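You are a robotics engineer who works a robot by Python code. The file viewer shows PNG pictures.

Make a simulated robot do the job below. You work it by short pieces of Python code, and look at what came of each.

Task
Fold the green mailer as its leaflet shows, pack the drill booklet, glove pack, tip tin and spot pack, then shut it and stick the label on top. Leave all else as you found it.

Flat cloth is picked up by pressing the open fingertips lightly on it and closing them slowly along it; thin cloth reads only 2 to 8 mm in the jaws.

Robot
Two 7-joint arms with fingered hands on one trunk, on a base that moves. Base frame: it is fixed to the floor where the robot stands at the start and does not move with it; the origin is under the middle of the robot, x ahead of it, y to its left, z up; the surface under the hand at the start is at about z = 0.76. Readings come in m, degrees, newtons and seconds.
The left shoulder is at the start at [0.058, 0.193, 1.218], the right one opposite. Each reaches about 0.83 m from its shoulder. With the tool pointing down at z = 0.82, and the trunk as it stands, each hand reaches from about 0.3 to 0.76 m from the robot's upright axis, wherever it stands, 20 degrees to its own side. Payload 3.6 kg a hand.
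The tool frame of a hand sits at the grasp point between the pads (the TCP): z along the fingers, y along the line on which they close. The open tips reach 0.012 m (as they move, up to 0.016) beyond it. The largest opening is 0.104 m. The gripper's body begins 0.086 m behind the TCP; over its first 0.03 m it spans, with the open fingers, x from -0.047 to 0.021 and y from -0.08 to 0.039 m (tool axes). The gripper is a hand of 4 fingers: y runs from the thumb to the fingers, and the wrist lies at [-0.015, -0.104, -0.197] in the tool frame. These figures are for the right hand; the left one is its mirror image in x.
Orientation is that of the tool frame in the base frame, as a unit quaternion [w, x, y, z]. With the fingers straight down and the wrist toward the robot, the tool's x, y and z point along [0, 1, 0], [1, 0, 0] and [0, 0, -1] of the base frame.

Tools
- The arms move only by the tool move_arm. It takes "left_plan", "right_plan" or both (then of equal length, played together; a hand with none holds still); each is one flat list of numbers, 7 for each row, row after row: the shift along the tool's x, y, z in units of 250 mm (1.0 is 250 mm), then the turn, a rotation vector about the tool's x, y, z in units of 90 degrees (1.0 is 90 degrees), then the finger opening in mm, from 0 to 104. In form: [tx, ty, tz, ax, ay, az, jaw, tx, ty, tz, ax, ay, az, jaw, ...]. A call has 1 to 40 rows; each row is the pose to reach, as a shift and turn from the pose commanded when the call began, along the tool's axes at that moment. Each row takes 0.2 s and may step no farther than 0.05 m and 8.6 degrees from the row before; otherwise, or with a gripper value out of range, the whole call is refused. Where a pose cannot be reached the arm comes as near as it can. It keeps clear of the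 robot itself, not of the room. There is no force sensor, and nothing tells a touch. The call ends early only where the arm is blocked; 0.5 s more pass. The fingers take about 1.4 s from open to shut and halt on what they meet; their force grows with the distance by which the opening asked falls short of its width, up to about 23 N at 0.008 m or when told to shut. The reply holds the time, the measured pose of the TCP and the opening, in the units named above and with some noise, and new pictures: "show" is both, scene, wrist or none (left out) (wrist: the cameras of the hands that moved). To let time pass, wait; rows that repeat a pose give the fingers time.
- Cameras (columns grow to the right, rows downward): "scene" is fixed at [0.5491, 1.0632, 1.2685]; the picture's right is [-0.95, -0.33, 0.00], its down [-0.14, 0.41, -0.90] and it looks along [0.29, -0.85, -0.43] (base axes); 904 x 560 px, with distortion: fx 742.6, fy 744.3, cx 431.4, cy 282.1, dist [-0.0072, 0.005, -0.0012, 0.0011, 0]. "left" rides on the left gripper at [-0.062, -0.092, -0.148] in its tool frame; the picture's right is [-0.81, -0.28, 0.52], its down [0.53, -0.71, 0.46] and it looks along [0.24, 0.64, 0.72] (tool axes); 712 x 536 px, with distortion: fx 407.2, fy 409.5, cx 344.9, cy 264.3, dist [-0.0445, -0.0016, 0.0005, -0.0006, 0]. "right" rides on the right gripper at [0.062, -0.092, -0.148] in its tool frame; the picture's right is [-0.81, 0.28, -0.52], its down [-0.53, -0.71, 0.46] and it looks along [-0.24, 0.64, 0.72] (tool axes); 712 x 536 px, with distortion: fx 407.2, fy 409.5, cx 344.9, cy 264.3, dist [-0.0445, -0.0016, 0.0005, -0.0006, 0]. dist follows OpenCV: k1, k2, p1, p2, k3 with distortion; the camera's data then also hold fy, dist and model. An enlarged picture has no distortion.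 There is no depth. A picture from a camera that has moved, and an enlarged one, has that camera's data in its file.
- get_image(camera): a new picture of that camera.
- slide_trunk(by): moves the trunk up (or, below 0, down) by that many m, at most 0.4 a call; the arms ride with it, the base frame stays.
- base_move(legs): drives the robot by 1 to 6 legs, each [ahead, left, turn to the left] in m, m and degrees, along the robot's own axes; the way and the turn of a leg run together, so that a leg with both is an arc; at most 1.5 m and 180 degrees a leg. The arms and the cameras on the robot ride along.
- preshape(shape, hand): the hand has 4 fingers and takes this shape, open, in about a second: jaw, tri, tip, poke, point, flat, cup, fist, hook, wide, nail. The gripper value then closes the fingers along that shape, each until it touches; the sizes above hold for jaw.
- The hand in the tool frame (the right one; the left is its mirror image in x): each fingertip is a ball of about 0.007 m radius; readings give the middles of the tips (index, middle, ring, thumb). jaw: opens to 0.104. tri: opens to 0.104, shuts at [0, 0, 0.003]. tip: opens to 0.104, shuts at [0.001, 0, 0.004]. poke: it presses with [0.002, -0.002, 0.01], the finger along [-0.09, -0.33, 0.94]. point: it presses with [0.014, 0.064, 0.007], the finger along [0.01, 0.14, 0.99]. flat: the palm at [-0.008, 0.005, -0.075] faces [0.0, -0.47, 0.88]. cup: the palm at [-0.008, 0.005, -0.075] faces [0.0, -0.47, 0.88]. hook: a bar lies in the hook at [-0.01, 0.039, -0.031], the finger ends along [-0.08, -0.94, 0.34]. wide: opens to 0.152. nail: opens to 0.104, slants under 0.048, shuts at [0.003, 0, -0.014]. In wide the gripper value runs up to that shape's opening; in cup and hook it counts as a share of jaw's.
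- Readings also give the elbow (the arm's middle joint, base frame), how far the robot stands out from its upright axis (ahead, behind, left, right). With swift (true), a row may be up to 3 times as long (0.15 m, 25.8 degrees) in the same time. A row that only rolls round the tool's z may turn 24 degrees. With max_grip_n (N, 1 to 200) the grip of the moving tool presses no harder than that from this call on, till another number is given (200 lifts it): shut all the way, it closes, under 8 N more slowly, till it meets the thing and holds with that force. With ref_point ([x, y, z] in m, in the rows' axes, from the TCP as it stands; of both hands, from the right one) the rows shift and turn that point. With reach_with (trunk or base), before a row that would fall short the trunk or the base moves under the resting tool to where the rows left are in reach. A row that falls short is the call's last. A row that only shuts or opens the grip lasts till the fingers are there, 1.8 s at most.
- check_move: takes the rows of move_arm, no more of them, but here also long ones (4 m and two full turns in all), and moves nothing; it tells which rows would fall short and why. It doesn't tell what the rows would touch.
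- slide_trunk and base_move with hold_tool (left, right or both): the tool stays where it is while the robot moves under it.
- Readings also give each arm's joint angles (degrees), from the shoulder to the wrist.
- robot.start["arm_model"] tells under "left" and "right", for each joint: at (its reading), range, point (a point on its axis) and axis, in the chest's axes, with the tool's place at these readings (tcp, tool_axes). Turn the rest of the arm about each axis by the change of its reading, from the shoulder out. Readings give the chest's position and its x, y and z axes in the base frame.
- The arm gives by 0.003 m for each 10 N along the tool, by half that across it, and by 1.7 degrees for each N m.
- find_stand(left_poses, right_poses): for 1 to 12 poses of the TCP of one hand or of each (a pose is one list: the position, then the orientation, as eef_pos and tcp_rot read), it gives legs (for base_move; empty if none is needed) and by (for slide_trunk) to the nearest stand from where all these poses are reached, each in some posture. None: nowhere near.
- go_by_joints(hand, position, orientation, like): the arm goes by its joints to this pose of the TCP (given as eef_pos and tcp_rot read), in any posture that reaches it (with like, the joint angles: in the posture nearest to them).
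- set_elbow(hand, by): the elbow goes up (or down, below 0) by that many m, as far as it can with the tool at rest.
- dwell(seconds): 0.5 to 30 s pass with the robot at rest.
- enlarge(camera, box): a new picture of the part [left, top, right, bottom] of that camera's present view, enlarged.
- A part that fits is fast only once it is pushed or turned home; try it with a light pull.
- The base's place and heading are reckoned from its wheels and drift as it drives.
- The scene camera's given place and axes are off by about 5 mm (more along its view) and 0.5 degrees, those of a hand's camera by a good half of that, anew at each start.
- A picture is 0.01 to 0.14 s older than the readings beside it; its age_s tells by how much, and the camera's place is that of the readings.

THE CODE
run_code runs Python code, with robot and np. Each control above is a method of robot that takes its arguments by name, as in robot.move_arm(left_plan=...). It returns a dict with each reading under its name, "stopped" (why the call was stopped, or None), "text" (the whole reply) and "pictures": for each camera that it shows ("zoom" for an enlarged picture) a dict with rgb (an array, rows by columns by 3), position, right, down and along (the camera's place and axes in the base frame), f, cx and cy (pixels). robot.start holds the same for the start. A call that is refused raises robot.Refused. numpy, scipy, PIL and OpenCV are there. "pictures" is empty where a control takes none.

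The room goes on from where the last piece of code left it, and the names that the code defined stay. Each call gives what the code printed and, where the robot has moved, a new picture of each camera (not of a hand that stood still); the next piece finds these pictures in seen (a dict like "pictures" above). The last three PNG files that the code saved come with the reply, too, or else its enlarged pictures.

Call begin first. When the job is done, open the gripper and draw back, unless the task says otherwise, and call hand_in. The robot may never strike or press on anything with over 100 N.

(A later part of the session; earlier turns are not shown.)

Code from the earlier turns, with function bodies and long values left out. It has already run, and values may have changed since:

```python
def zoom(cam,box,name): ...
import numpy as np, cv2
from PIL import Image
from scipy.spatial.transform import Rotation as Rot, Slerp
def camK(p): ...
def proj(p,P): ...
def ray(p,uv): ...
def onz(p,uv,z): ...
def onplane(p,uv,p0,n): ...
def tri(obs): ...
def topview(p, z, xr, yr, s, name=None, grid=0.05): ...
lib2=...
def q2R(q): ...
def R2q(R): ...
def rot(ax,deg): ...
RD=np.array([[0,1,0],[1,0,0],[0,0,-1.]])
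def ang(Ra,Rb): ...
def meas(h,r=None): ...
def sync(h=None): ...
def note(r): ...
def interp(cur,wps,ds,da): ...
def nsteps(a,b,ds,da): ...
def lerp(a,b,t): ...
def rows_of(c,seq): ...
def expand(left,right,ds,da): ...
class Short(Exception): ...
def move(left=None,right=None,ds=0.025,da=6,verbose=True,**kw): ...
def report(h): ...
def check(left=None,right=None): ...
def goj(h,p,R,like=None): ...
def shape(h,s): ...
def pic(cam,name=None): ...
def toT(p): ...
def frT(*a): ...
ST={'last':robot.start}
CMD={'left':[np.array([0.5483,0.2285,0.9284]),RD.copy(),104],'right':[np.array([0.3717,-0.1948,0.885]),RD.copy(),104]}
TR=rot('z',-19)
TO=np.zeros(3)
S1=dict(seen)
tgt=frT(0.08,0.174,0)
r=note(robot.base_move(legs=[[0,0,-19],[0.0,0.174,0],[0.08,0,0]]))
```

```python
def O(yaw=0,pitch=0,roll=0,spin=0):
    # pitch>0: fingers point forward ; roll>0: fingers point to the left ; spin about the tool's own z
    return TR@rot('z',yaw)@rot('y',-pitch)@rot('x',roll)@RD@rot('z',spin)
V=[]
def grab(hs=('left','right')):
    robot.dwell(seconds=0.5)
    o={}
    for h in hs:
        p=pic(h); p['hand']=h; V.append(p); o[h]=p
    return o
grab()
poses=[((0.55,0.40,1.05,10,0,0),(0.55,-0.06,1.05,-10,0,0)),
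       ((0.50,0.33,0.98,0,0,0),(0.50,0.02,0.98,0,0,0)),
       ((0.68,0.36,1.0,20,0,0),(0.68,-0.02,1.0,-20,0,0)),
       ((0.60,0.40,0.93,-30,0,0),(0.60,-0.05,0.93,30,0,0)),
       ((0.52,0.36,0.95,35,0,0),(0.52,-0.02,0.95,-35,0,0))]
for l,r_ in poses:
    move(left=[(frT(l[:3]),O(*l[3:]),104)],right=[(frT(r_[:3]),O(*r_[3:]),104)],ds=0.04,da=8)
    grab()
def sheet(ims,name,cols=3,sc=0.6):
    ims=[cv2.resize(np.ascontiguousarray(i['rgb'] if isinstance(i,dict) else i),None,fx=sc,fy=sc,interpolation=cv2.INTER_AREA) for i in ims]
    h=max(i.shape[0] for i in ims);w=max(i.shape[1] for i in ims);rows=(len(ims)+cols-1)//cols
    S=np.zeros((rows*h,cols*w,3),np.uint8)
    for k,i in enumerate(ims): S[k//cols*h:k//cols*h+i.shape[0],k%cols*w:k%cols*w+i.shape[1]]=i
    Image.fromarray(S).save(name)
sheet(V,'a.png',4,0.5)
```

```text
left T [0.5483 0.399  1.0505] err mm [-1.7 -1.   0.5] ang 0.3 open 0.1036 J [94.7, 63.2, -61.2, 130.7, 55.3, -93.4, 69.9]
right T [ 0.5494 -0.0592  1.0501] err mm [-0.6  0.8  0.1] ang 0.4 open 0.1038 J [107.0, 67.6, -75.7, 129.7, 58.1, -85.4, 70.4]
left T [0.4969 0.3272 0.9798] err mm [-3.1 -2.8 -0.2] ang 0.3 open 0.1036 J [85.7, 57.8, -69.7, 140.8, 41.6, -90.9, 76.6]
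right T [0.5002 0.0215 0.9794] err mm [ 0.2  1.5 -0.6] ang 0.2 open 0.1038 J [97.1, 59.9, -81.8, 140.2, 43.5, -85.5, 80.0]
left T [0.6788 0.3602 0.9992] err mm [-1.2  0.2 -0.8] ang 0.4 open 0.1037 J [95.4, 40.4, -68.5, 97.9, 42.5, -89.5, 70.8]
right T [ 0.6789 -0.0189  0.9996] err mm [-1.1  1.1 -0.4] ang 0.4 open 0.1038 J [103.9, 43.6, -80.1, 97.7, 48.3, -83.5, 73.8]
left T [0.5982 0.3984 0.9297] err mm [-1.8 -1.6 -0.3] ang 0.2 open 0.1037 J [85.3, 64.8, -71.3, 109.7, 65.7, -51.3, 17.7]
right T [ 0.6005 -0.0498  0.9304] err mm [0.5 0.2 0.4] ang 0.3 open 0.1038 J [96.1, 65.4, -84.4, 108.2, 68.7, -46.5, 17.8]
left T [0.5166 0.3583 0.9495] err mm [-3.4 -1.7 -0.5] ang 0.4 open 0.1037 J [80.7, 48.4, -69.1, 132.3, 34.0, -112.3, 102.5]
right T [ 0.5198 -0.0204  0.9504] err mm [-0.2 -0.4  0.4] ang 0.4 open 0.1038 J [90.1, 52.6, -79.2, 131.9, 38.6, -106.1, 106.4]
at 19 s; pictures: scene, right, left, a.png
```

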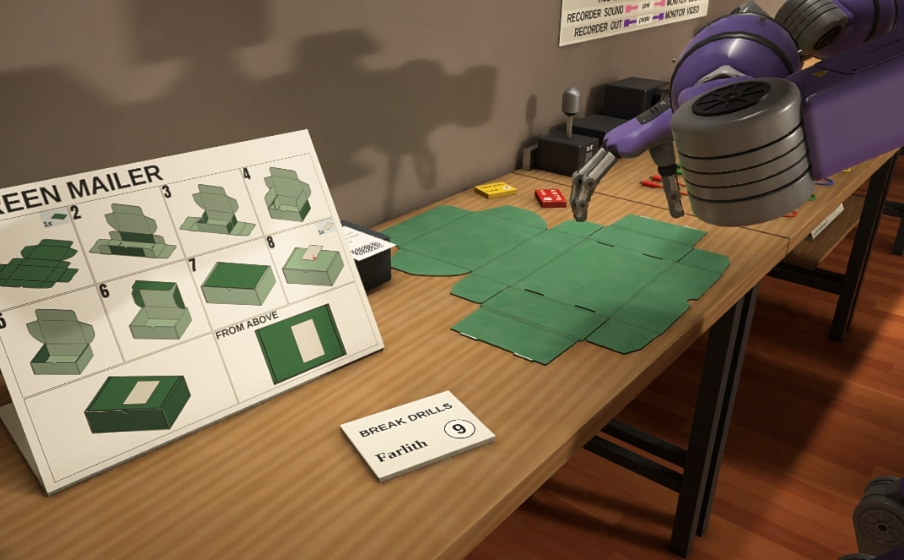

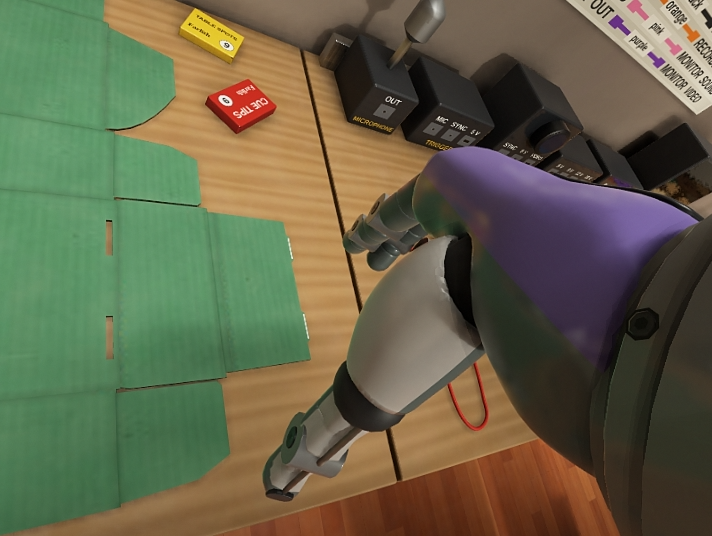

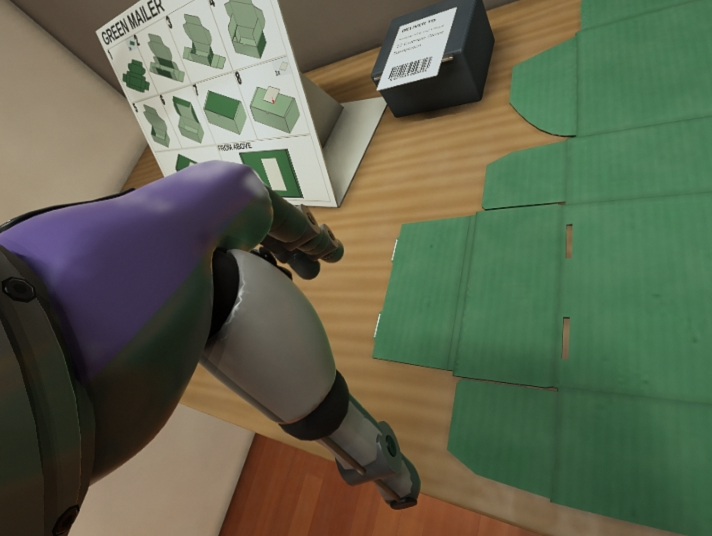

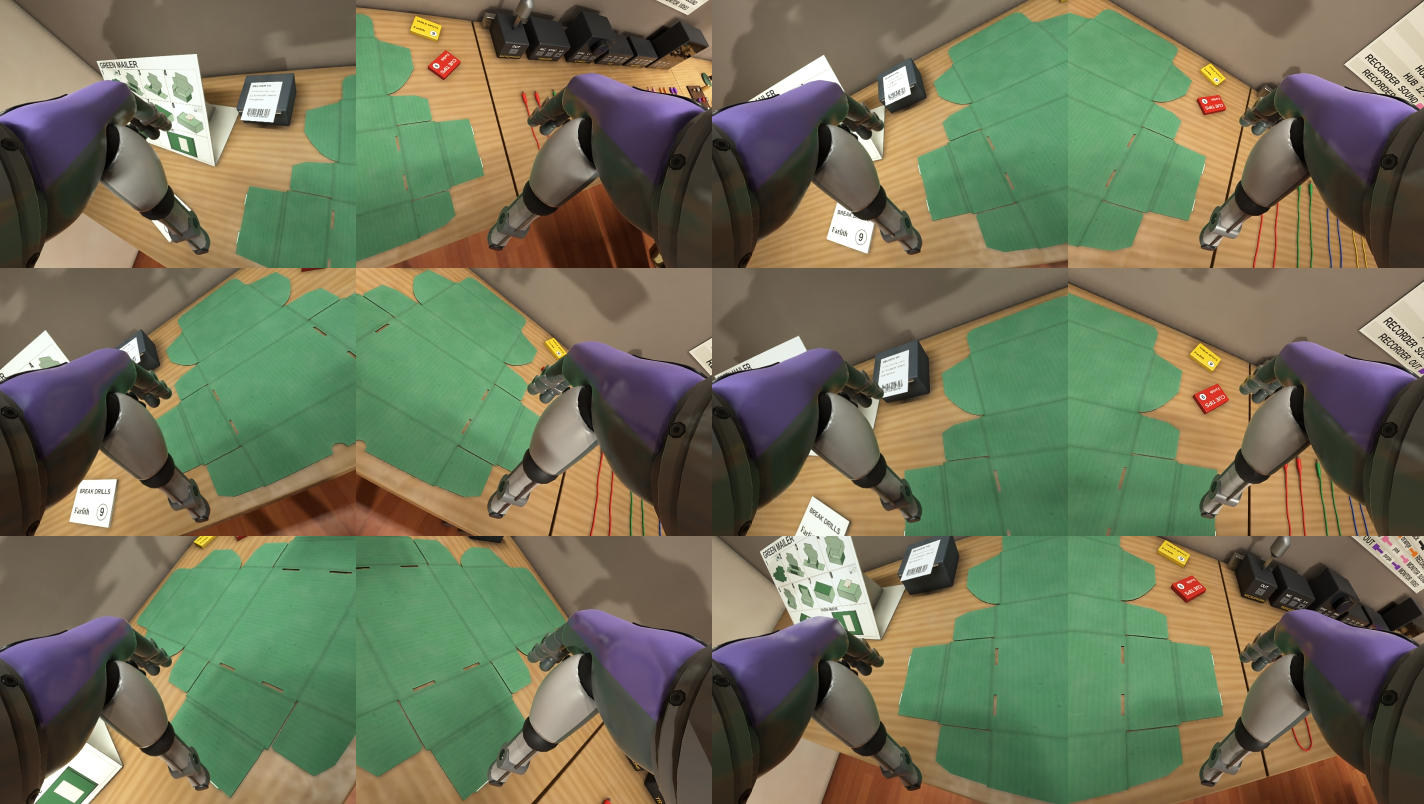

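```python
lib3=r'''
def rectuv(p,z,xr,yr,s):
    H=int(round((xr[1]-xr[0])*s));W=int(round((yr[1]-yr[0])*s))
    xs=xr[1]-np.arange(H)/s; ys=yr[1]-np.arange(W)/s
    X,Y=np.meshgrid(xs,ys,indexing='ij')
    return proj(p,frT(np.c_[X.ravel(),Y.ravel(),np.full(X.size,z)])).reshape(H,W,2).astype(np.float32)
def tv(p,z,xr,yr,s,name=None,grid=0.05):
    uv=rectuv(p,z,xr,yr,s)
    im=cv2.remap(np.ascontiguousarray(p['rgb']),uv[...,0],uv[...,1],cv2.INTER_CUBIC)
    if grid: drawgrid(im,xr,yr,s,grid)
    if name: Image.fromarray(im).save(name)
    return im
def drawgrid(im,xr,yr,s,grid):
    for x in np.arange(np.ceil(xr[0]/grid)*grid,xr[1],grid):
        r=int(round((xr[1]-x)*s))
        cv2.putText(im,'%.2f'%x,(2,r-2),0,0.4,(255,255,0),1)
        for y in np.arange(np.ceil(yr[0]/grid)*grid,yr[1],grid):
            c=int(round((yr[1]-y)*s)); cv2.drawMarker(im,(c,r),(255,255,0),cv2.MARKER_CROSS,5,1)
    for y in np.arange(np.ceil(yr[0]/grid)*grid,yr[1],grid):
        c=int(round((yr[1]-y)*s)); cv2.putText(im,'%.2f'%y,(c-14,12),0,0.35,(255,255,0),1)
'''
exec(lib3); open('/workdir/lib3.py','w').write(lib3)
xr=(0.44,1.08);yr=(-0.2,0.52)
tv(V[4],0.763,xr,yr,1500,'a.png');tv(V[5],0.763,xr,yr,1500,'b.png');
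```

```text
at 19 s; pictures: a.png, b.png
```

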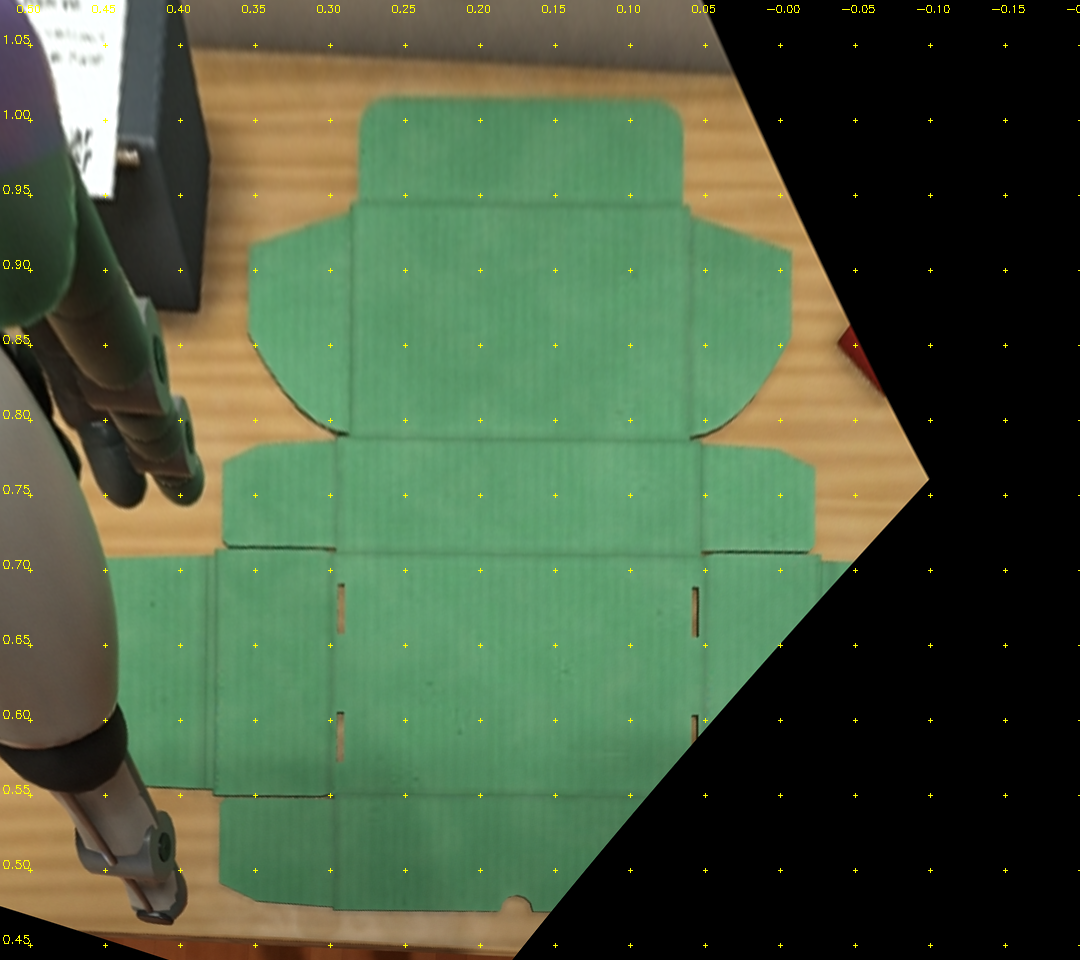

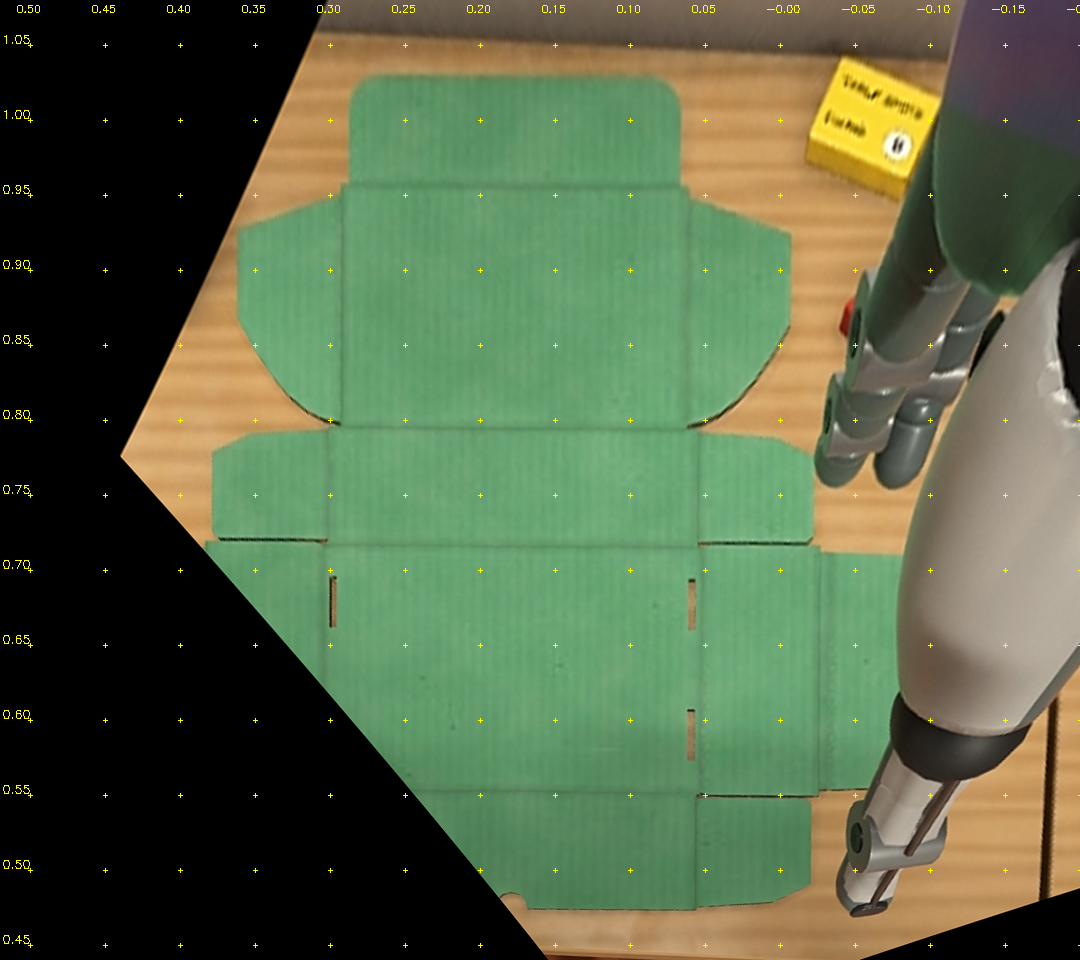

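```python
from scipy.optimize import least_squares
sc=pic('scene'); sc['hand']='scene'; sc['rgb']=S1['scene']['rgb']
VV=V+[sc]
LM=[(0.675,0.293),(0.589,0.293),(0.672,0.057),(0.587,0.057),(0.79,0.293),(0.787,0.055),(0.712,0.373),(0.71,-0.023),(0.94,0.285),(0.94,0.062),(0.917,0.354),(0.912,-0.007),(1.008,0.275),(1.008,0.072),(0.55,0.374),(0.55,-0.022),(0.48,0.176),(0.778,0.365),(0.775,-0.015),(0.487,0.366),(0.487,-0.012),(0.708,0.455),(0.556,0.457),(0.708,-0.10),(0.556,-0.10)]
def feat(im):
    f=im.astype(np.float32); return (f[...,1]-f[...,0])/(f.sum(2)+30)
# hand masks from the stack
def hmask(h):
    A=np.stack([p['rgb'] for p in V if p['hand']==h]).astype(np.float32)
    m=np.zeros(A.shape[1:3],np.uint8)
    poly=np.array([[0,215],[135,180],[215,152],[262,160],[280,195],[350,240],[345,275],[315,290],[345,370],[425,480],[420,512],[385,512],[330,465],[275,430],[215,380],[170,440],[90,500],[75,536],[0,536]])
    if h=='right': poly=np.array([[712,215],[560,168],[470,140],[420,155],[410,185],[338,230],[342,275],[370,290],[340,360],[255,480],[270,506],[310,500],[360,450],[410,420],[485,370],[530,440],[600,490],[615,536],[712,536]])
    cv2.fillPoly(m,[poly],1); return m
HM={h:hmask(h) for h in('left','right')}
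def patch(p,c,hw,s=2000,z=0.763):
    uv=rectuv(p,z,(c[0]-hw,c[0]+hw),(c[1]-hw,c[1]+hw),s)
    H,W=p['rgb'].shape[:2]
    ok=uv.min()>=0 and uv[...,0].max()<W-1 and uv[...,1].max()<H-1
    if ok and p['hand']!='scene': ok=not HM[p['hand']][uv[...,1].astype(int),uv[...,0].astype(int)].any()
    return (feat(cv2.remap(np.ascontiguousarray(p['rgb']),uv[...,0],uv[...,1],cv2.INTER_CUBIC)) if ok else None)
def corr(p,par):
    q=dict(p); R=np.array([p['right'],p['down'],p['along']])
    q['position']=np.array(p['position'])+par[:3]@R
    R2=Rot.from_rotvec(par[3:]).as_matrix()@R
    q['right'],q['down'],q['along']=R2; return q
PAR={h:np.zeros(6) for h in('left','right','scene')}
z0=0.763
for it in range(2):
    C=[corr(p,PAR[p['hand']]) for p in VV]; obs=[]
    for j,c in enumerate(LM):
        cand=[(np.linalg.norm(np.array(p['position'])-frT(c[0],c[1],z0))**2/(p['position'][2]-z0),i) for i,p in enumerate(C) if p['hand']!='scene' and patch(p,c,0.022,z=z0) is not None]
        if len(cand)<2: continue
        ref=min(cand)[1]; t=patch(C[ref],c,0.022,z=z0)
        for i,p in enumerate(C):
            hw=0.022+(0.02 if it==0 else 0.006)
            im=patch(p,c,hw,z=z0)
            if im is None: continue
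            m=cv2.matchTemplate(im,t,cv2.TM_CCOEFF_NORMED); _,mx,_,loc=cv2.minMaxLoc(m)
            if mx<0.8: continue
            d=(np.array(loc[::-1])-(m.shape[0]-1)/2)/2000
            obs.append((i,j,proj(p,frT(c[0]-d[0],c[1]-d[1],z0))[0]))
    def res(x):
        par={'left':x[:6],'right':x[6:12],'scene':x[12:18]}; L=x[19:].reshape(-1,3); o=[]
        Cs=[corr(p,par[p['hand']]) for p in VV]; PP=[proj(c,frT(L)) for c in Cs]
        o=[(PP[i][j]-uv)/0.7 for i,j,uv in obs]
        pr=np.r_[x[:3]/0.003,x[3:6]/0.006,x[6:9]/0.003,x[9:12]/0.006,x[12:15]/0.012,x[15:18]/0.012,(L[:,2]-x[18])/0.001,(L[:,:2]-np.array(LM)).ravel()/0.05]
        return np.r_[np.concatenate(o),pr]
    x0=np.r_[PAR['left'],PAR['right'],PAR['scene'],z0,np.c_[np.array(LM),np.full(len(LM),z0)].ravel()]
    s=least_squares(res,x0,loss='soft_l1',x_scale=0.001)
    PAR={'left':s.x[:6],'right':s.x[6:12],'scene':s.x[12:18]}; z0=s.x[18]
    print(len(obs),sum(i==len(V) for i,j,u in obs),'rms px',np.sqrt(np.mean(s.fun[:2*len(obs)]**2))*0.7,PAR,z0)
print(s.x[19:].reshape(-1,3))
C=[corr(p,PAR[p['hand']]) for p in VV]
def mosaic(C,z,xr,yr,s):
    acc=0;ws=0
    for p in C:
        uv=rectuv(p,z,xr,yr,s); im=cv2.remap(np.ascontiguousarray(p['rgb']),uv[...,0],uv[...,1],cv2.INTER_CUBIC).astype(float)
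        m=1-HM[p['hand']] if p['hand']!='scene' else np.ones(p['rgb'].shape[:2],np.uint8)
        w=cv2.remap(m.astype(np.float32),uv[...,0],uv[...,1],cv2.INTER_NEAREST)[...,None]
        acc=acc+im*w; ws=ws+w
    return (acc/(ws+1e-6)).astype(np.uint8)
im=mosaic(C[:-1],z0,xr,yr,1600); drawgrid(im,xr,yr,1600,0.05); Image.fromarray(im).save('a.png')
tv(C[-1],z0,xr,yr,1600,'b.png');
```

```text
118 19 rms px 0.9320512289030515 {'left': array([-0.0017,  0.0035, -0.0023, -0.0108,  0.0024,  0.0042]), 'right': array([ 0.0025,  0.002 , -0.0011,  0.0039, -0.0022,  0.002 ]), 'scene': array([-0.0056,  0.0006, -0.0007,  0.0007, -0.0011, -0.0034])} 0.7637776106577645
138 18 rms px 0.40909552639161734 {'left': array([-0.0018,  0.0038, -0.0019, -0.0112,  0.0019,  0.0037]), 'right': array([ 0.0025,  0.0021, -0.0011,  0.0035, -0.0019,  0.0016]), 'scene': array([-0.0068,  0.0022,  0.0026, -0.0002, -0.0025, -0.002 ])} 0.7634791110561214
[[ 0.6738  0.2926  0.7629]
 [ 0.5887  0.2935  0.7633]
 [ 0.6726  0.0572  0.763 ]
 [ 0.5869  0.0573  0.7632]
 [ 0.7892  0.2931  0.7634]
 [ 0.7881  0.055   0.7632]
 [ 0.7109  0.3727  0.763 ]
 [ 0.7105 -0.0232  0.7636]
 [ 0.9385  0.2842  0.7636]
 [ 0.9409  0.0619  0.7635]
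 [ 0.9145  0.3531  0.7645]
 [ 0.9127 -0.0072  0.7639]
 [ 1.0064  0.2747  0.7637]
 [ 1.0086  0.0723  0.7641]
 [ 0.5501  0.374   0.7632]
 [ 0.5502 -0.0218  0.7633]
 [ 0.48    0.176   0.7635]
 [ 0.7768  0.3644  0.7635]
 [ 0.7758 -0.0149  0.7637]
 [ 0.4865  0.3664  0.7635]
 [ 0.4867 -0.0115  0.7636]
 [ 0.7077  0.4556  0.7635]
 [ 0.556   0.457   0.7635]
 [ 0.7075 -0.0996  0.7638]
 [ 0.5557 -0.0992  0.7635]]
at 19 s; pictures: a.png, b.png
```

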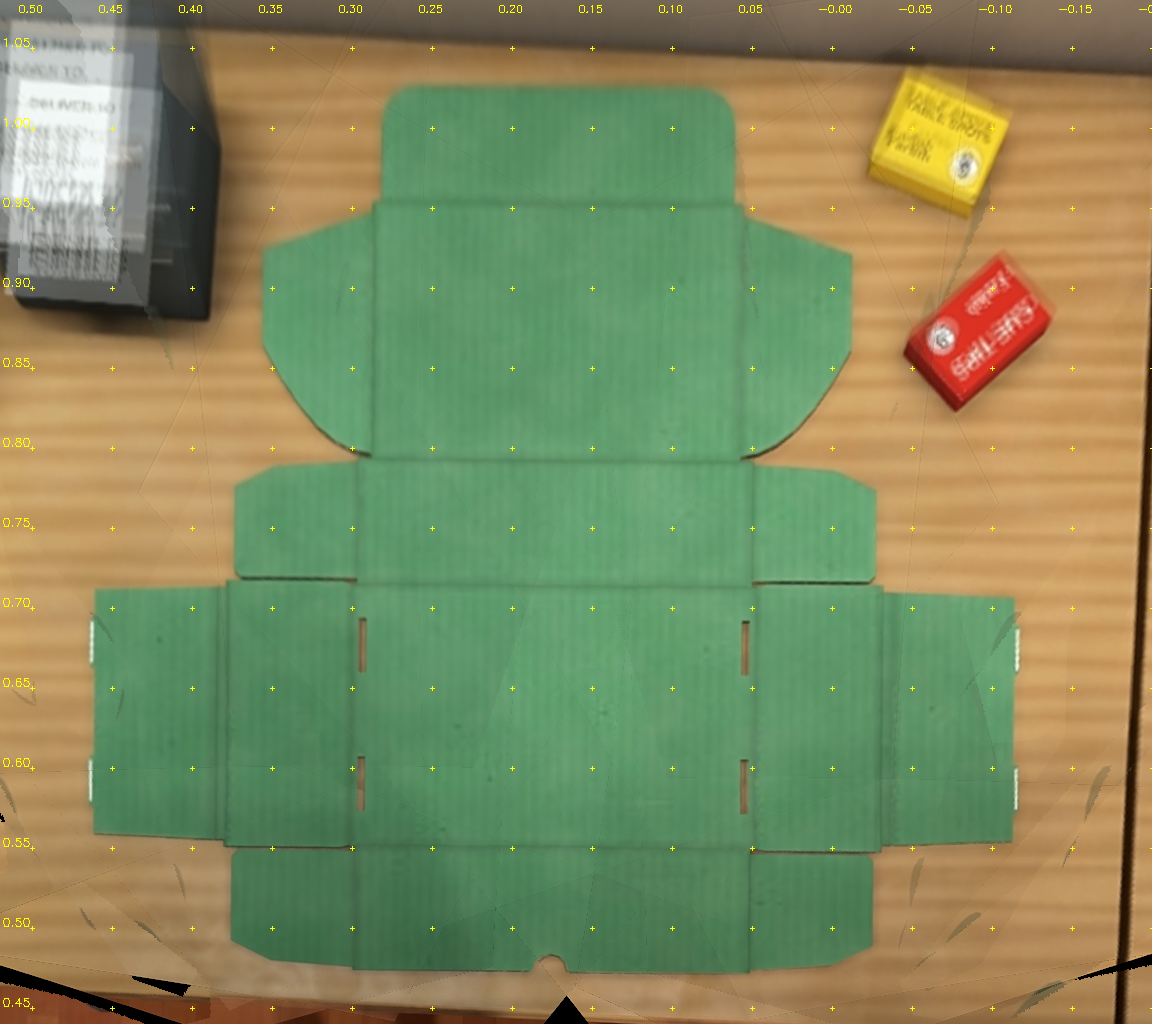

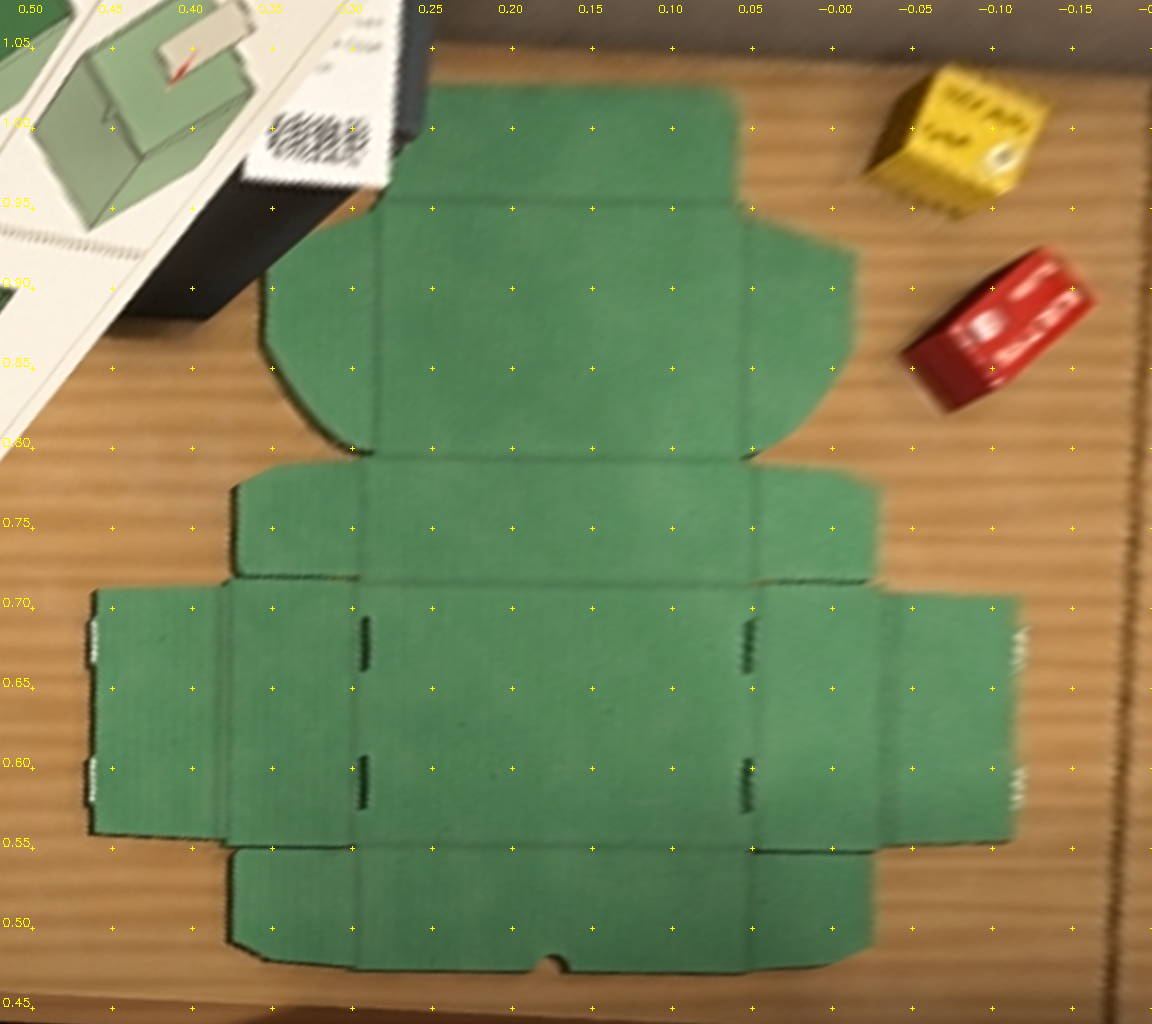

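```python
import pickle
pickle.dump(PAR,open('/workdir/par.pkl','wb'))
def cp(cam,name=None):
    p=corr(pic(cam,name),PAR[cam]); p['hand']=cam; return p
def cz(cam,box,name):
    p=corr(zoom(cam,[int(b) for b in box],name),PAR[cam]); p['hand']=cam; return p
def zat(cam,Pt,hw,name,p=None):
    p=p or cp(cam); u=proj(p,frT(Pt))[0]; H,W=p['rgb'].shape[:2]; hh=hw*H/W
    u=[np.clip(u[0],hw,W-hw),np.clip(u[1],hh,H-hh)]
    return cz(cam,[u[0]-hw,u[1]-hh,u[0]+hw,u[1]+hh],name)
shape('left','nail')
move(left=[(frT(0.60,0.50,0.87),O(0),104)])
for j in (104,60,48,40,30,20,10,0):
    r=move(left=[(None,None,j)],verbose=False); print(j,r['left_opening'],r['left_fingertips'])
    if j==30: zat('scene',(0.60,0.50,0.9),100,'a.png')
zat('scene',(0.60,0.50,0.9),100,'b.png')
zat('scene',(0.60,0.42,0.763),75,'c.png');
```

```text
left nail 0.0978 [[0.0001, 0.0587, 0.0019], [0.0091, -0.0035, -0.046], [0.0247, -0.0066, -0.0514], [-0.0007, -0.0594, 0.0024]] None
left T [0.5968 0.4994 0.8702] err mm [-3.2 -0.6  0.2] ang 0.2 open 0.0951 J [74.3, 70.0, -70.1, 105.6, 45.5, -48.8, 48.5]
104 0.0951 [[0.0001, 0.0587, 0.0019], [0.009, -0.0035, -0.0481], [0.0249, -0.0067, -0.0549], [-0.0003, -0.0598, 0.002]]
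60 0.0613 [[0.0, 0.0364, -0.005], [0.0077, -0.0037, -0.0471], [0.0246, -0.0069, -0.0559], [-0.0002, -0.0389, -0.003]]
48 0.0478 [[-0.0011, 0.0308, -0.0143], [0.0086, -0.0043, -0.047], [0.0254, -0.0073, -0.0544], [-0.0004, -0.0316, -0.0139]]
40 0.0401 [[-0.0018, 0.0258, -0.0142], [0.009, -0.0044, -0.0482], [0.0249, -0.007, -0.0555], [-0.0016, -0.0269, -0.0149]]
30 0.0304 [[-0.0019, 0.0237, -0.0144], [0.0089, -0.0038, -0.0471], [0.0248, -0.0072, -0.0545], [-0.0015, -0.0214, -0.0146]]
20 0.02 [[-0.0039, 0.0164, -0.0136], [0.0089, -0.0038, -0.0471], [0.0248, -0.0072, -0.0545], [-0.0018, -0.0173, -0.0151]]
10 0.0089 [[-0.0024, 0.0104, -0.0141], [0.0099, -0.0038, -0.0485], [0.0248, -0.0072, -0.0545], [-0.0024, -0.012, -0.0137]]
0 0.0001 [[-0.0052, 0.0045, -0.0134], [0.0099, -0.0038, -0.0485], [0.0244, -0.0074, -0.0557], [-0.0013, -0.0064, -0.0148]]
at 31 s; pictures: scene, left, a.png, b.png, c.png
```

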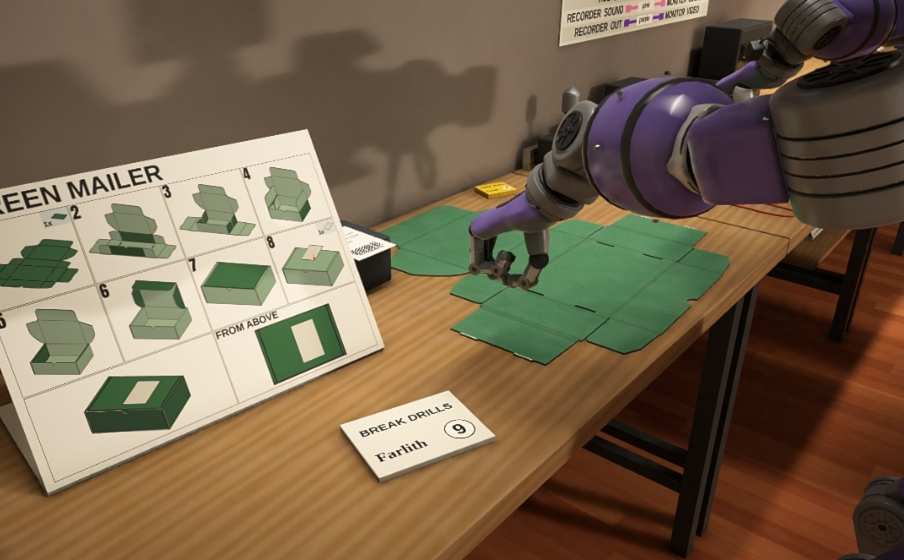

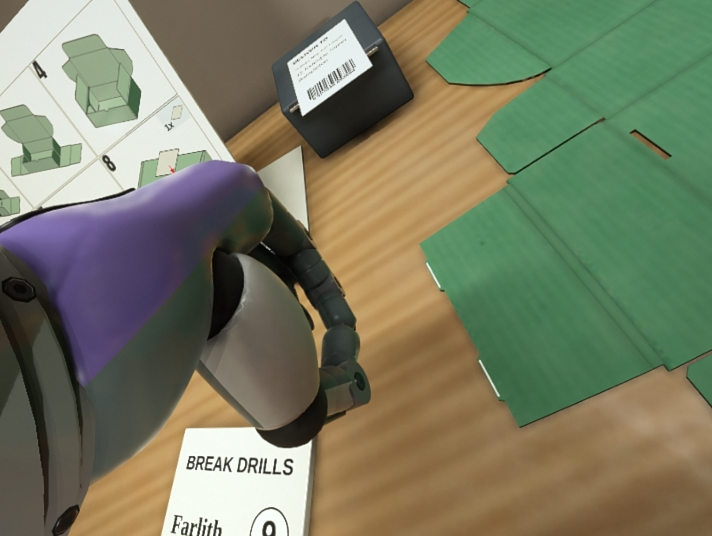

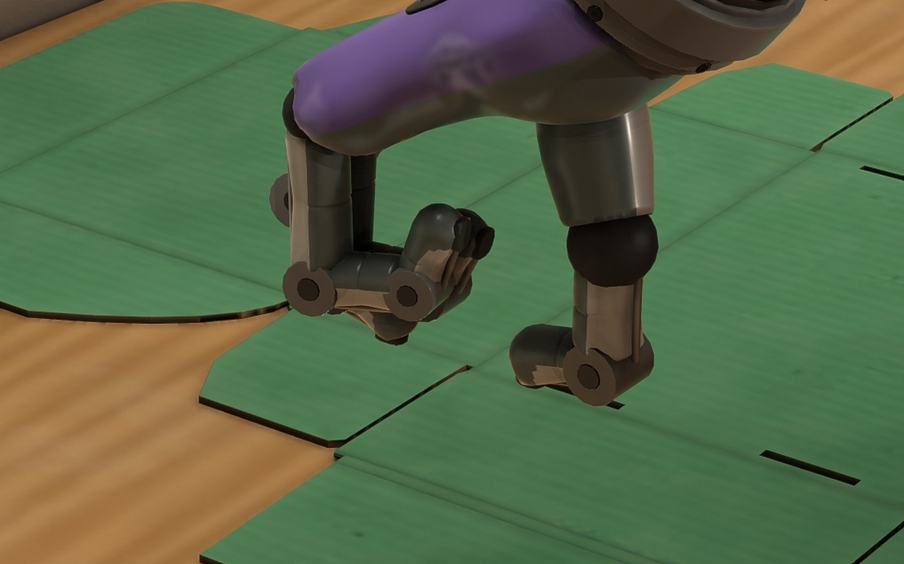

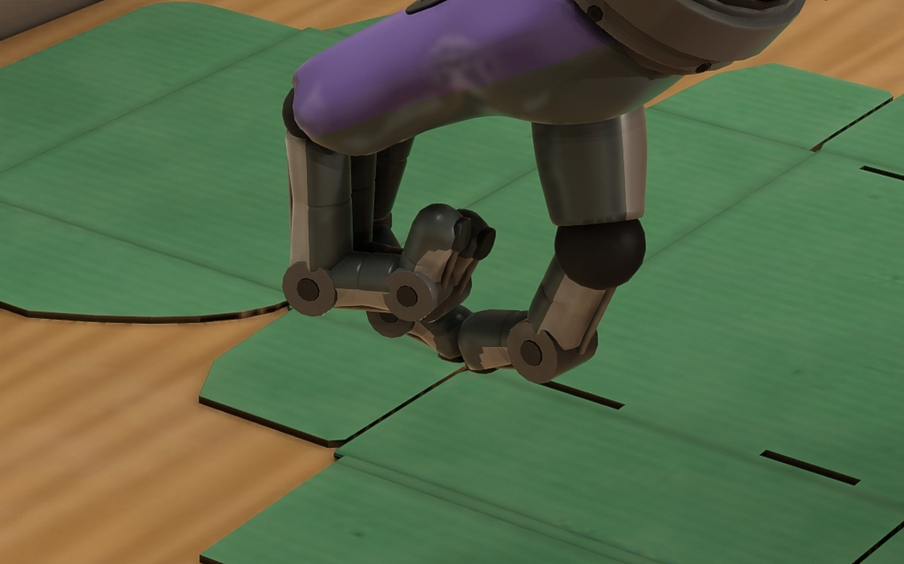

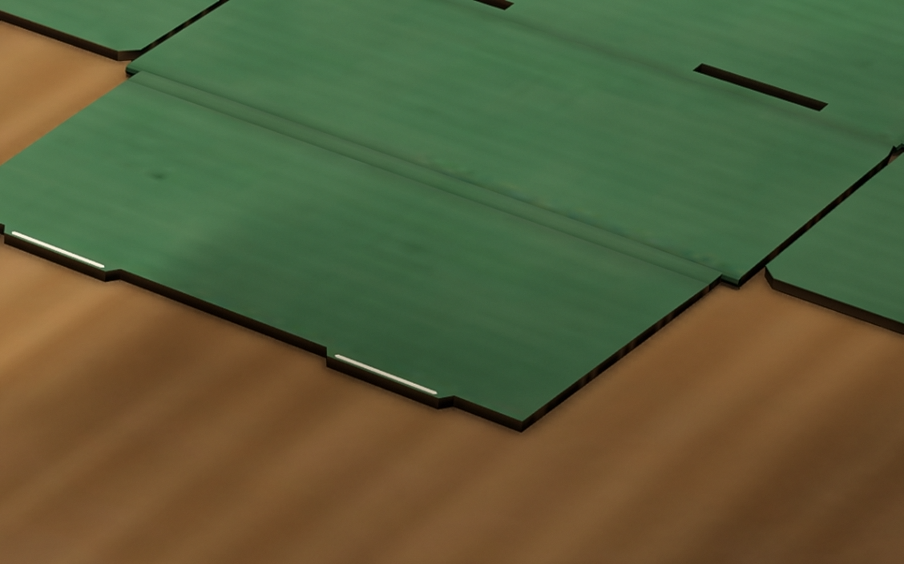

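```python
move(left=[(frT(0.45,0.47,0.87),O(0),48)])
r=note(robot.set_elbow(hand='left',by=-0.25)); print(r['left_elbow'],r['left_joint angles'])
shape('right','nail')
c=toT(corr(sc,PAR['scene'])['position']); Pt=np.array([0.66,0.22,0.98]); d=Pt-c; print(c,d)
yaw=np.degrees(np.arctan2(d[0],-d[1])); roll=np.degrees(np.arctan2(-d[2],np.hypot(*d[:2]))); print(yaw,roll)
r=move(right=[(frT(Pt),O(yaw,0,roll),46)]); print(r['right_fingertips'])
z=zat('scene',Pt+[0,0,0.02],75,'a.png'); 
def mark(z,pts,name,r=0.007):
    im=np.ascontiguousarray(z['rgb']).copy()
    for P_ in pts:
        u=proj(z,P_)[0]; rr=r*z['f']/np.linalg.norm(P_-z['position'])
        cv2.circle(im,(int(u[0]),int(u[1])),max(1,int(rr)),(255,0,0),1)
    Image.fromarray(im).save(name)
def tips(h):
    p,R=meas(h); return p+np.array(ST['last'][h+'_fingertips'])@R.T
mark(z,tips('right'),'a.png')
```

```text
left T [0.4472 0.4695 0.8704] err mm [-2.8 -0.5  0.4] ang 0.2 open 0.0489 J [59.4, 88.0, -72.0, 136.5, 22.1, -50.7, 75.3]
[0.2553, 0.485, 0.9607] [4.1, 32.1, 13.6, 136.7, 29.0, -80.2, 14.9]
right nail 0.0978 [[-0.0004, 0.0574, 0.0014], [-0.009, -0.003, -0.0455], [-0.0251, -0.0068, -0.0497], [0.0001, -0.059, 0.0016]] None
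[0.1793 1.1872 1.2654] [ 0.4807 -0.9672 -0.2854]
26.429013787433526 14.80249595247714
right T [0.6613 0.2202 0.9811] err mm [1.3 0.2 1.1] ang 0.4 open 0.0477 J [98.3, 24.1, -76.7, 86.4, 64.5, -57.7, 41.0]
[[0.0003, 0.0304, -0.0133], [-0.0093, -0.0026, -0.0472], [-0.0249, -0.007, -0.0551], [0.0004, -0.0323, -0.0114]]
at 41 s; pictures: scene, right, left, a.png
```

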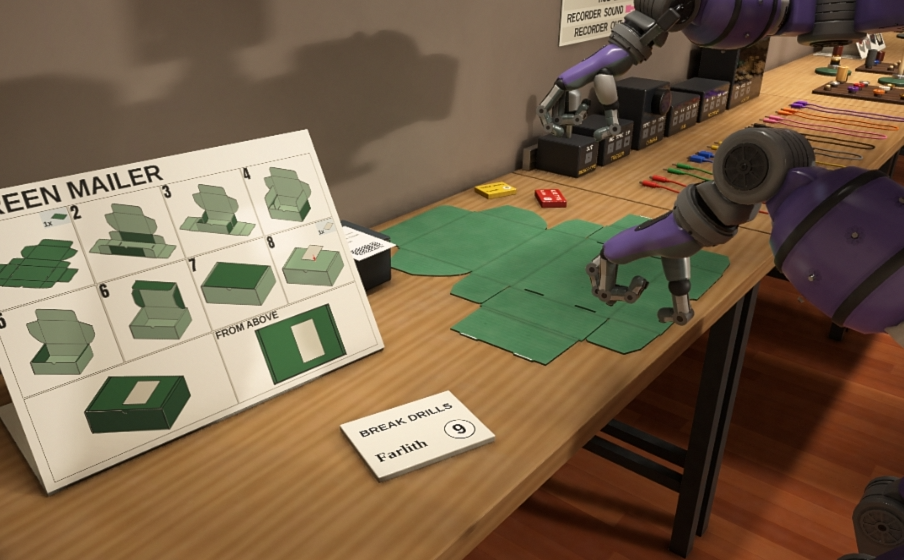

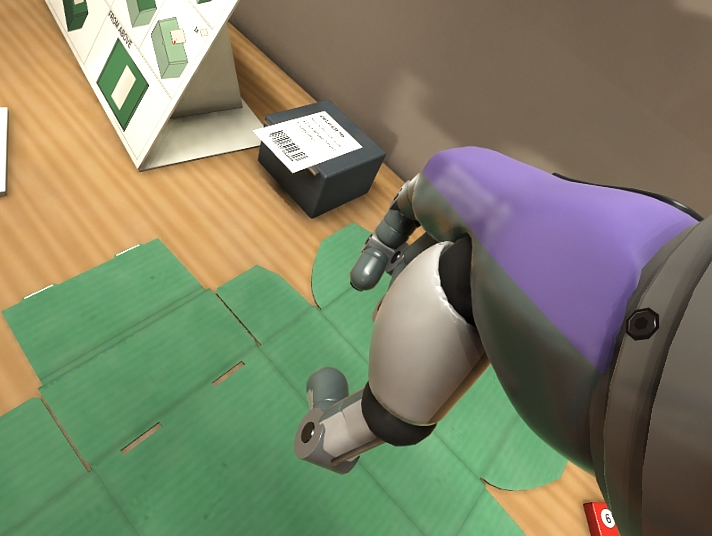

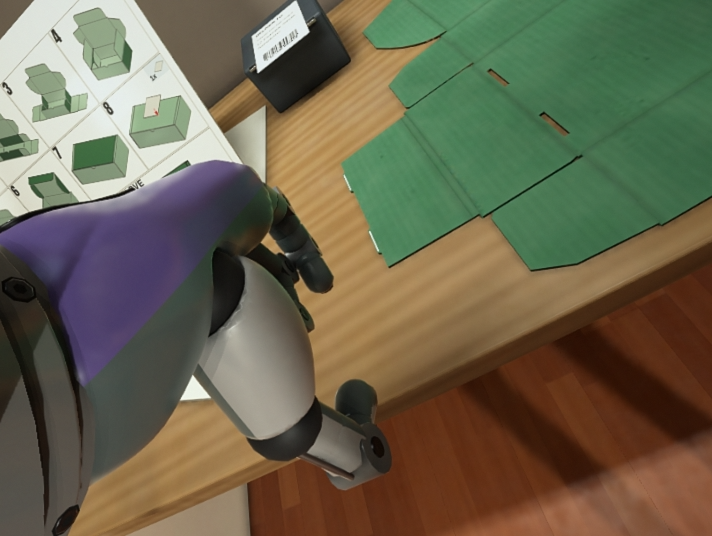

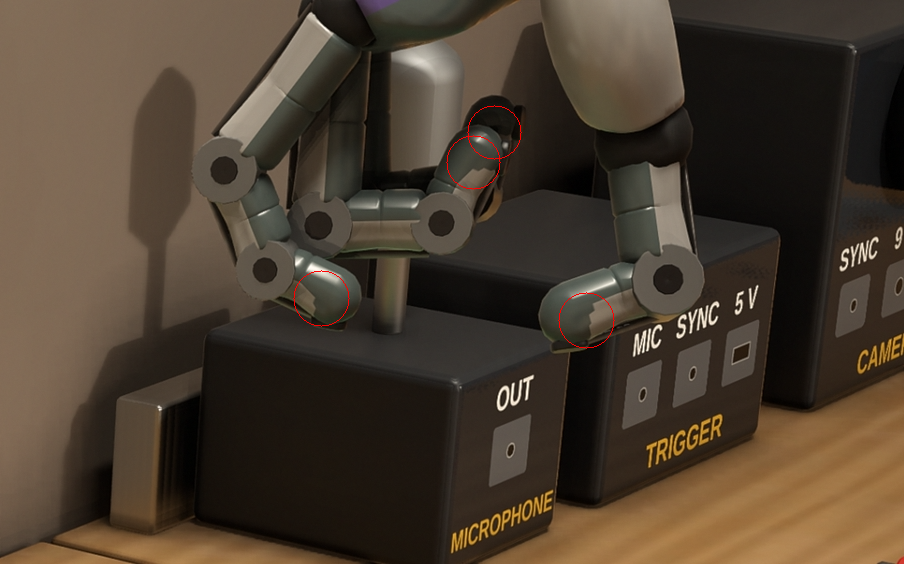

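```python
shape('right','jaw')
move(right=[(frT(0.675,0.12,0.85),O(65),80)])
move(right=[(frT(0.675,0.12,0.785),O(65),80)])
for z in (0.780,0.778,0.776,0.775,0.774,0.773,0.772,0.771):
    r=move(right=[(frT(0.675,0.12,z),None,None)],verbose=False)
    print(z,'tcp z',r['right_eef_pos'][2],'tips z',tips('right')[:,2],np.array(r['right_fingertips'])[:,1])
print(toT(tips('right'))); report('right')
```

```text
right jaw 0.0923 [[0.0047, 0.0531, 0.0046], [-0.0103, 0.0495, 0.0042], [-0.0281, 0.0533, 0.0016], [0.0012, -0.0576, 0.0023]] None
right T [0.6742 0.1189 0.8482] err mm [-0.8 -1.1 -1.8] ang 0.3 open 0.0767 J [87.9, 27.4, -76.8, 66.8, 89.7, -49.7, -35.8]
right T [0.6748 0.1209 0.784 ] err mm [-0.2  0.9 -1. ] ang 0.3 open 0.0811 J [81.9, 22.3, -75.0, 55.8, 90.9, -45.9, -45.7]
0.78 tcp z 0.7789 tips z [0.7754 0.7749 0.7788 0.7752] [ 0.0467  0.0472  0.0478 -0.0483]
0.778 tcp z 0.7774 tips z [0.7739 0.7734 0.7773 0.7737] [ 0.0467  0.0472  0.0478 -0.0483]
0.776 tcp z 0.7767 tips z [0.7732 0.7727 0.7766 0.773 ] [ 0.0467  0.0472  0.0478 -0.0483]
0.775 tcp z 0.7744 tips z [0.7709 0.7704 0.7743 0.7707] [ 0.0467  0.0472  0.0478 -0.0483]
0.774 tcp z 0.7741 tips z [0.7706 0.7701 0.774  0.7704] [ 0.0467  0.0472  0.0478 -0.0483]
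0.773 tcp z 0.7745 tips z [0.7711 0.7705 0.7745 0.7708] [ 0.0467  0.0472  0.0478 -0.0483]
0.772 tcp z 0.7744 tips z [0.771  0.7705 0.7745 0.7706] [ 0.0467  0.0472  0.0478 -0.0483]
0.771 tcp z 0.7739 tips z [0.7707 0.7701 0.7741 0.7706] [ 0.0467  0.0455  0.0478 -0.0486]
[[0.6898 0.1664 0.7707]
 [0.7043 0.1583 0.7701]
 [0.7196 0.1535 0.7741]
 [0.6534 0.0782 0.7706]]
right T [0.6748 0.1218 0.7739] err mm [-0.2  1.8  2.9] ang 0.7 open 0.0802 J [80.8, 21.0, -74.2, 53.2, 91.5, -45.1, -48.1]
at 49 s; pictures: scene, right
```

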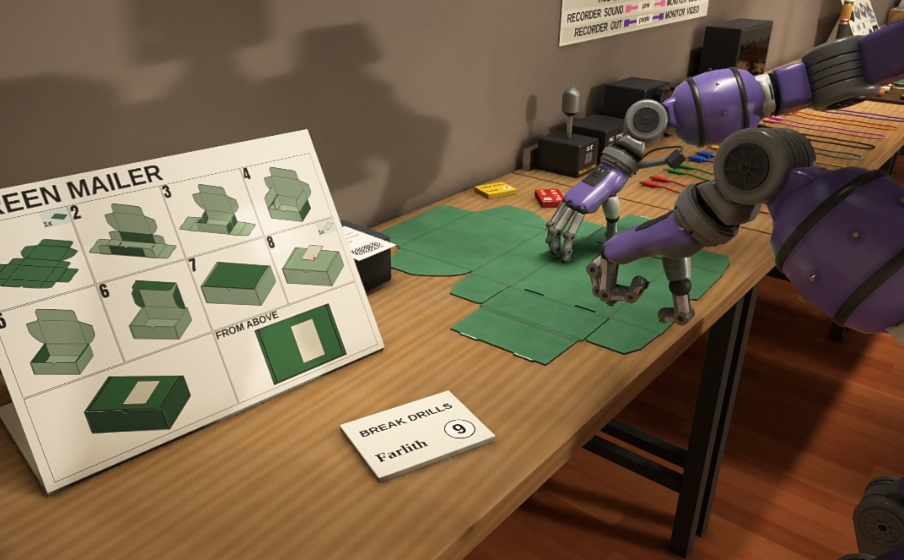

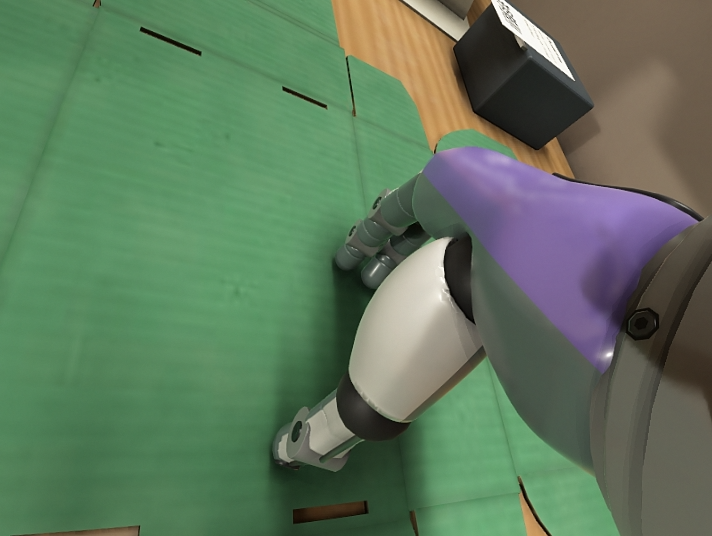

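```python
def at(pt,Pt,R,j=None): return (frT(Pt)-R@np.array(pt,float),R,j)
def cmdT(h,pt=(0,0,0)): return toT(CMD[h][0]+CMD[h][1]@np.array(pt,float))
def dmove(h,d,j=None,**kw): return move(**{h:[(CMD[h][0]+TR@np.array(d,float),None,j)]},**kw)
def err(h): return TR.T@(meas(h)[0]-CMD[h][0])*1000
def st(h,tag=''): print(tag,h,'err',np.round(err(h),1),'idx',toT(tips(h))[0],'thumb',toT(tips(h))[3],'f',ST['last'][h+'_fingertips'][0],ST['last'][h+'_fingertips'][3])
thL=np.array(ST['last']['left_fingertips'][3]); print(thL)
R=O(0,10)
move(left=[at(thL,(0.463,0.27,0.84),R)])
move(left=[at(thL,(0.463,0.27,0.778),R)])
for z in (0.774,0.772,0.770,0.769,0.768,0.767):
    move(left=[at(thL,(0.463,0.27,z),R)],verbose=False); st('left',z)
zat('scene',(0.47,0.27,0.78),75,'a.png');zat('left',(0.47,0.27,0.77),80,'b.png');
```

```text
[-0.0013 -0.0313 -0.0143]
left T [0.4941 0.2697 0.8309] err mm [-2.2 -1.6 -0.5] ang 0.4 open 0.0489 J [15.6, 12.5, -26.4, 128.6, -15.7, -74.5, 29.6]
left T [0.4948 0.2713 0.7695] err mm [-1.5 -0.   0.1] ang 0.3 open 0.0489 J [12.6, 13.4, -26.8, 118.4, -18.3, -62.0, 34.4]
0.774 left err [-1.8 -0.5  0.9] idx [0.5224 0.2703 0.7854] thumb [0.4611 0.2695 0.7749] f [-0.0004, 0.0308, -0.0139] [-0.0013, -0.0313, -0.0143]
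0.772 left err [-1.8 -0.7  0.2] idx [0.5224 0.2701 0.7827] thumb [0.4612 0.2695 0.7721] f [-0.0004, 0.0308, -0.0139] [-0.0013, -0.0313, -0.0143]
0.77 left err [-2.8 -0.2 -0.7] idx [0.5213 0.2706 0.7799] thumb [0.4602 0.2699 0.7692] f [-0.0004, 0.0308, -0.0139] [-0.0013, -0.0313, -0.0143]
0.769 left err [-2.  -1.8 -0.2] idx [0.5221 0.269  0.7794] thumb [0.4609 0.2683 0.7687] f [-0.0004, 0.0308, -0.0139] [-0.0013, -0.0313, -0.0143]
0.768 left err [-0.7 -2.3  1.9] idx [0.5235 0.2685 0.7805] thumb [0.4623 0.2678 0.7698] f [-0.0004, 0.0308, -0.0139] [-0.0013, -0.0313, -0.0143]
0.767 left err [-0.5 -1.9  2.5] idx [0.5237 0.2689 0.78  ] thumb [0.4625 0.2681 0.7695] f [-0.0004, 0.0308, -0.0139] [-0.0013, -0.0313, -0.0143]
at 55 s; pictures: scene, left, a.png, b.png
```

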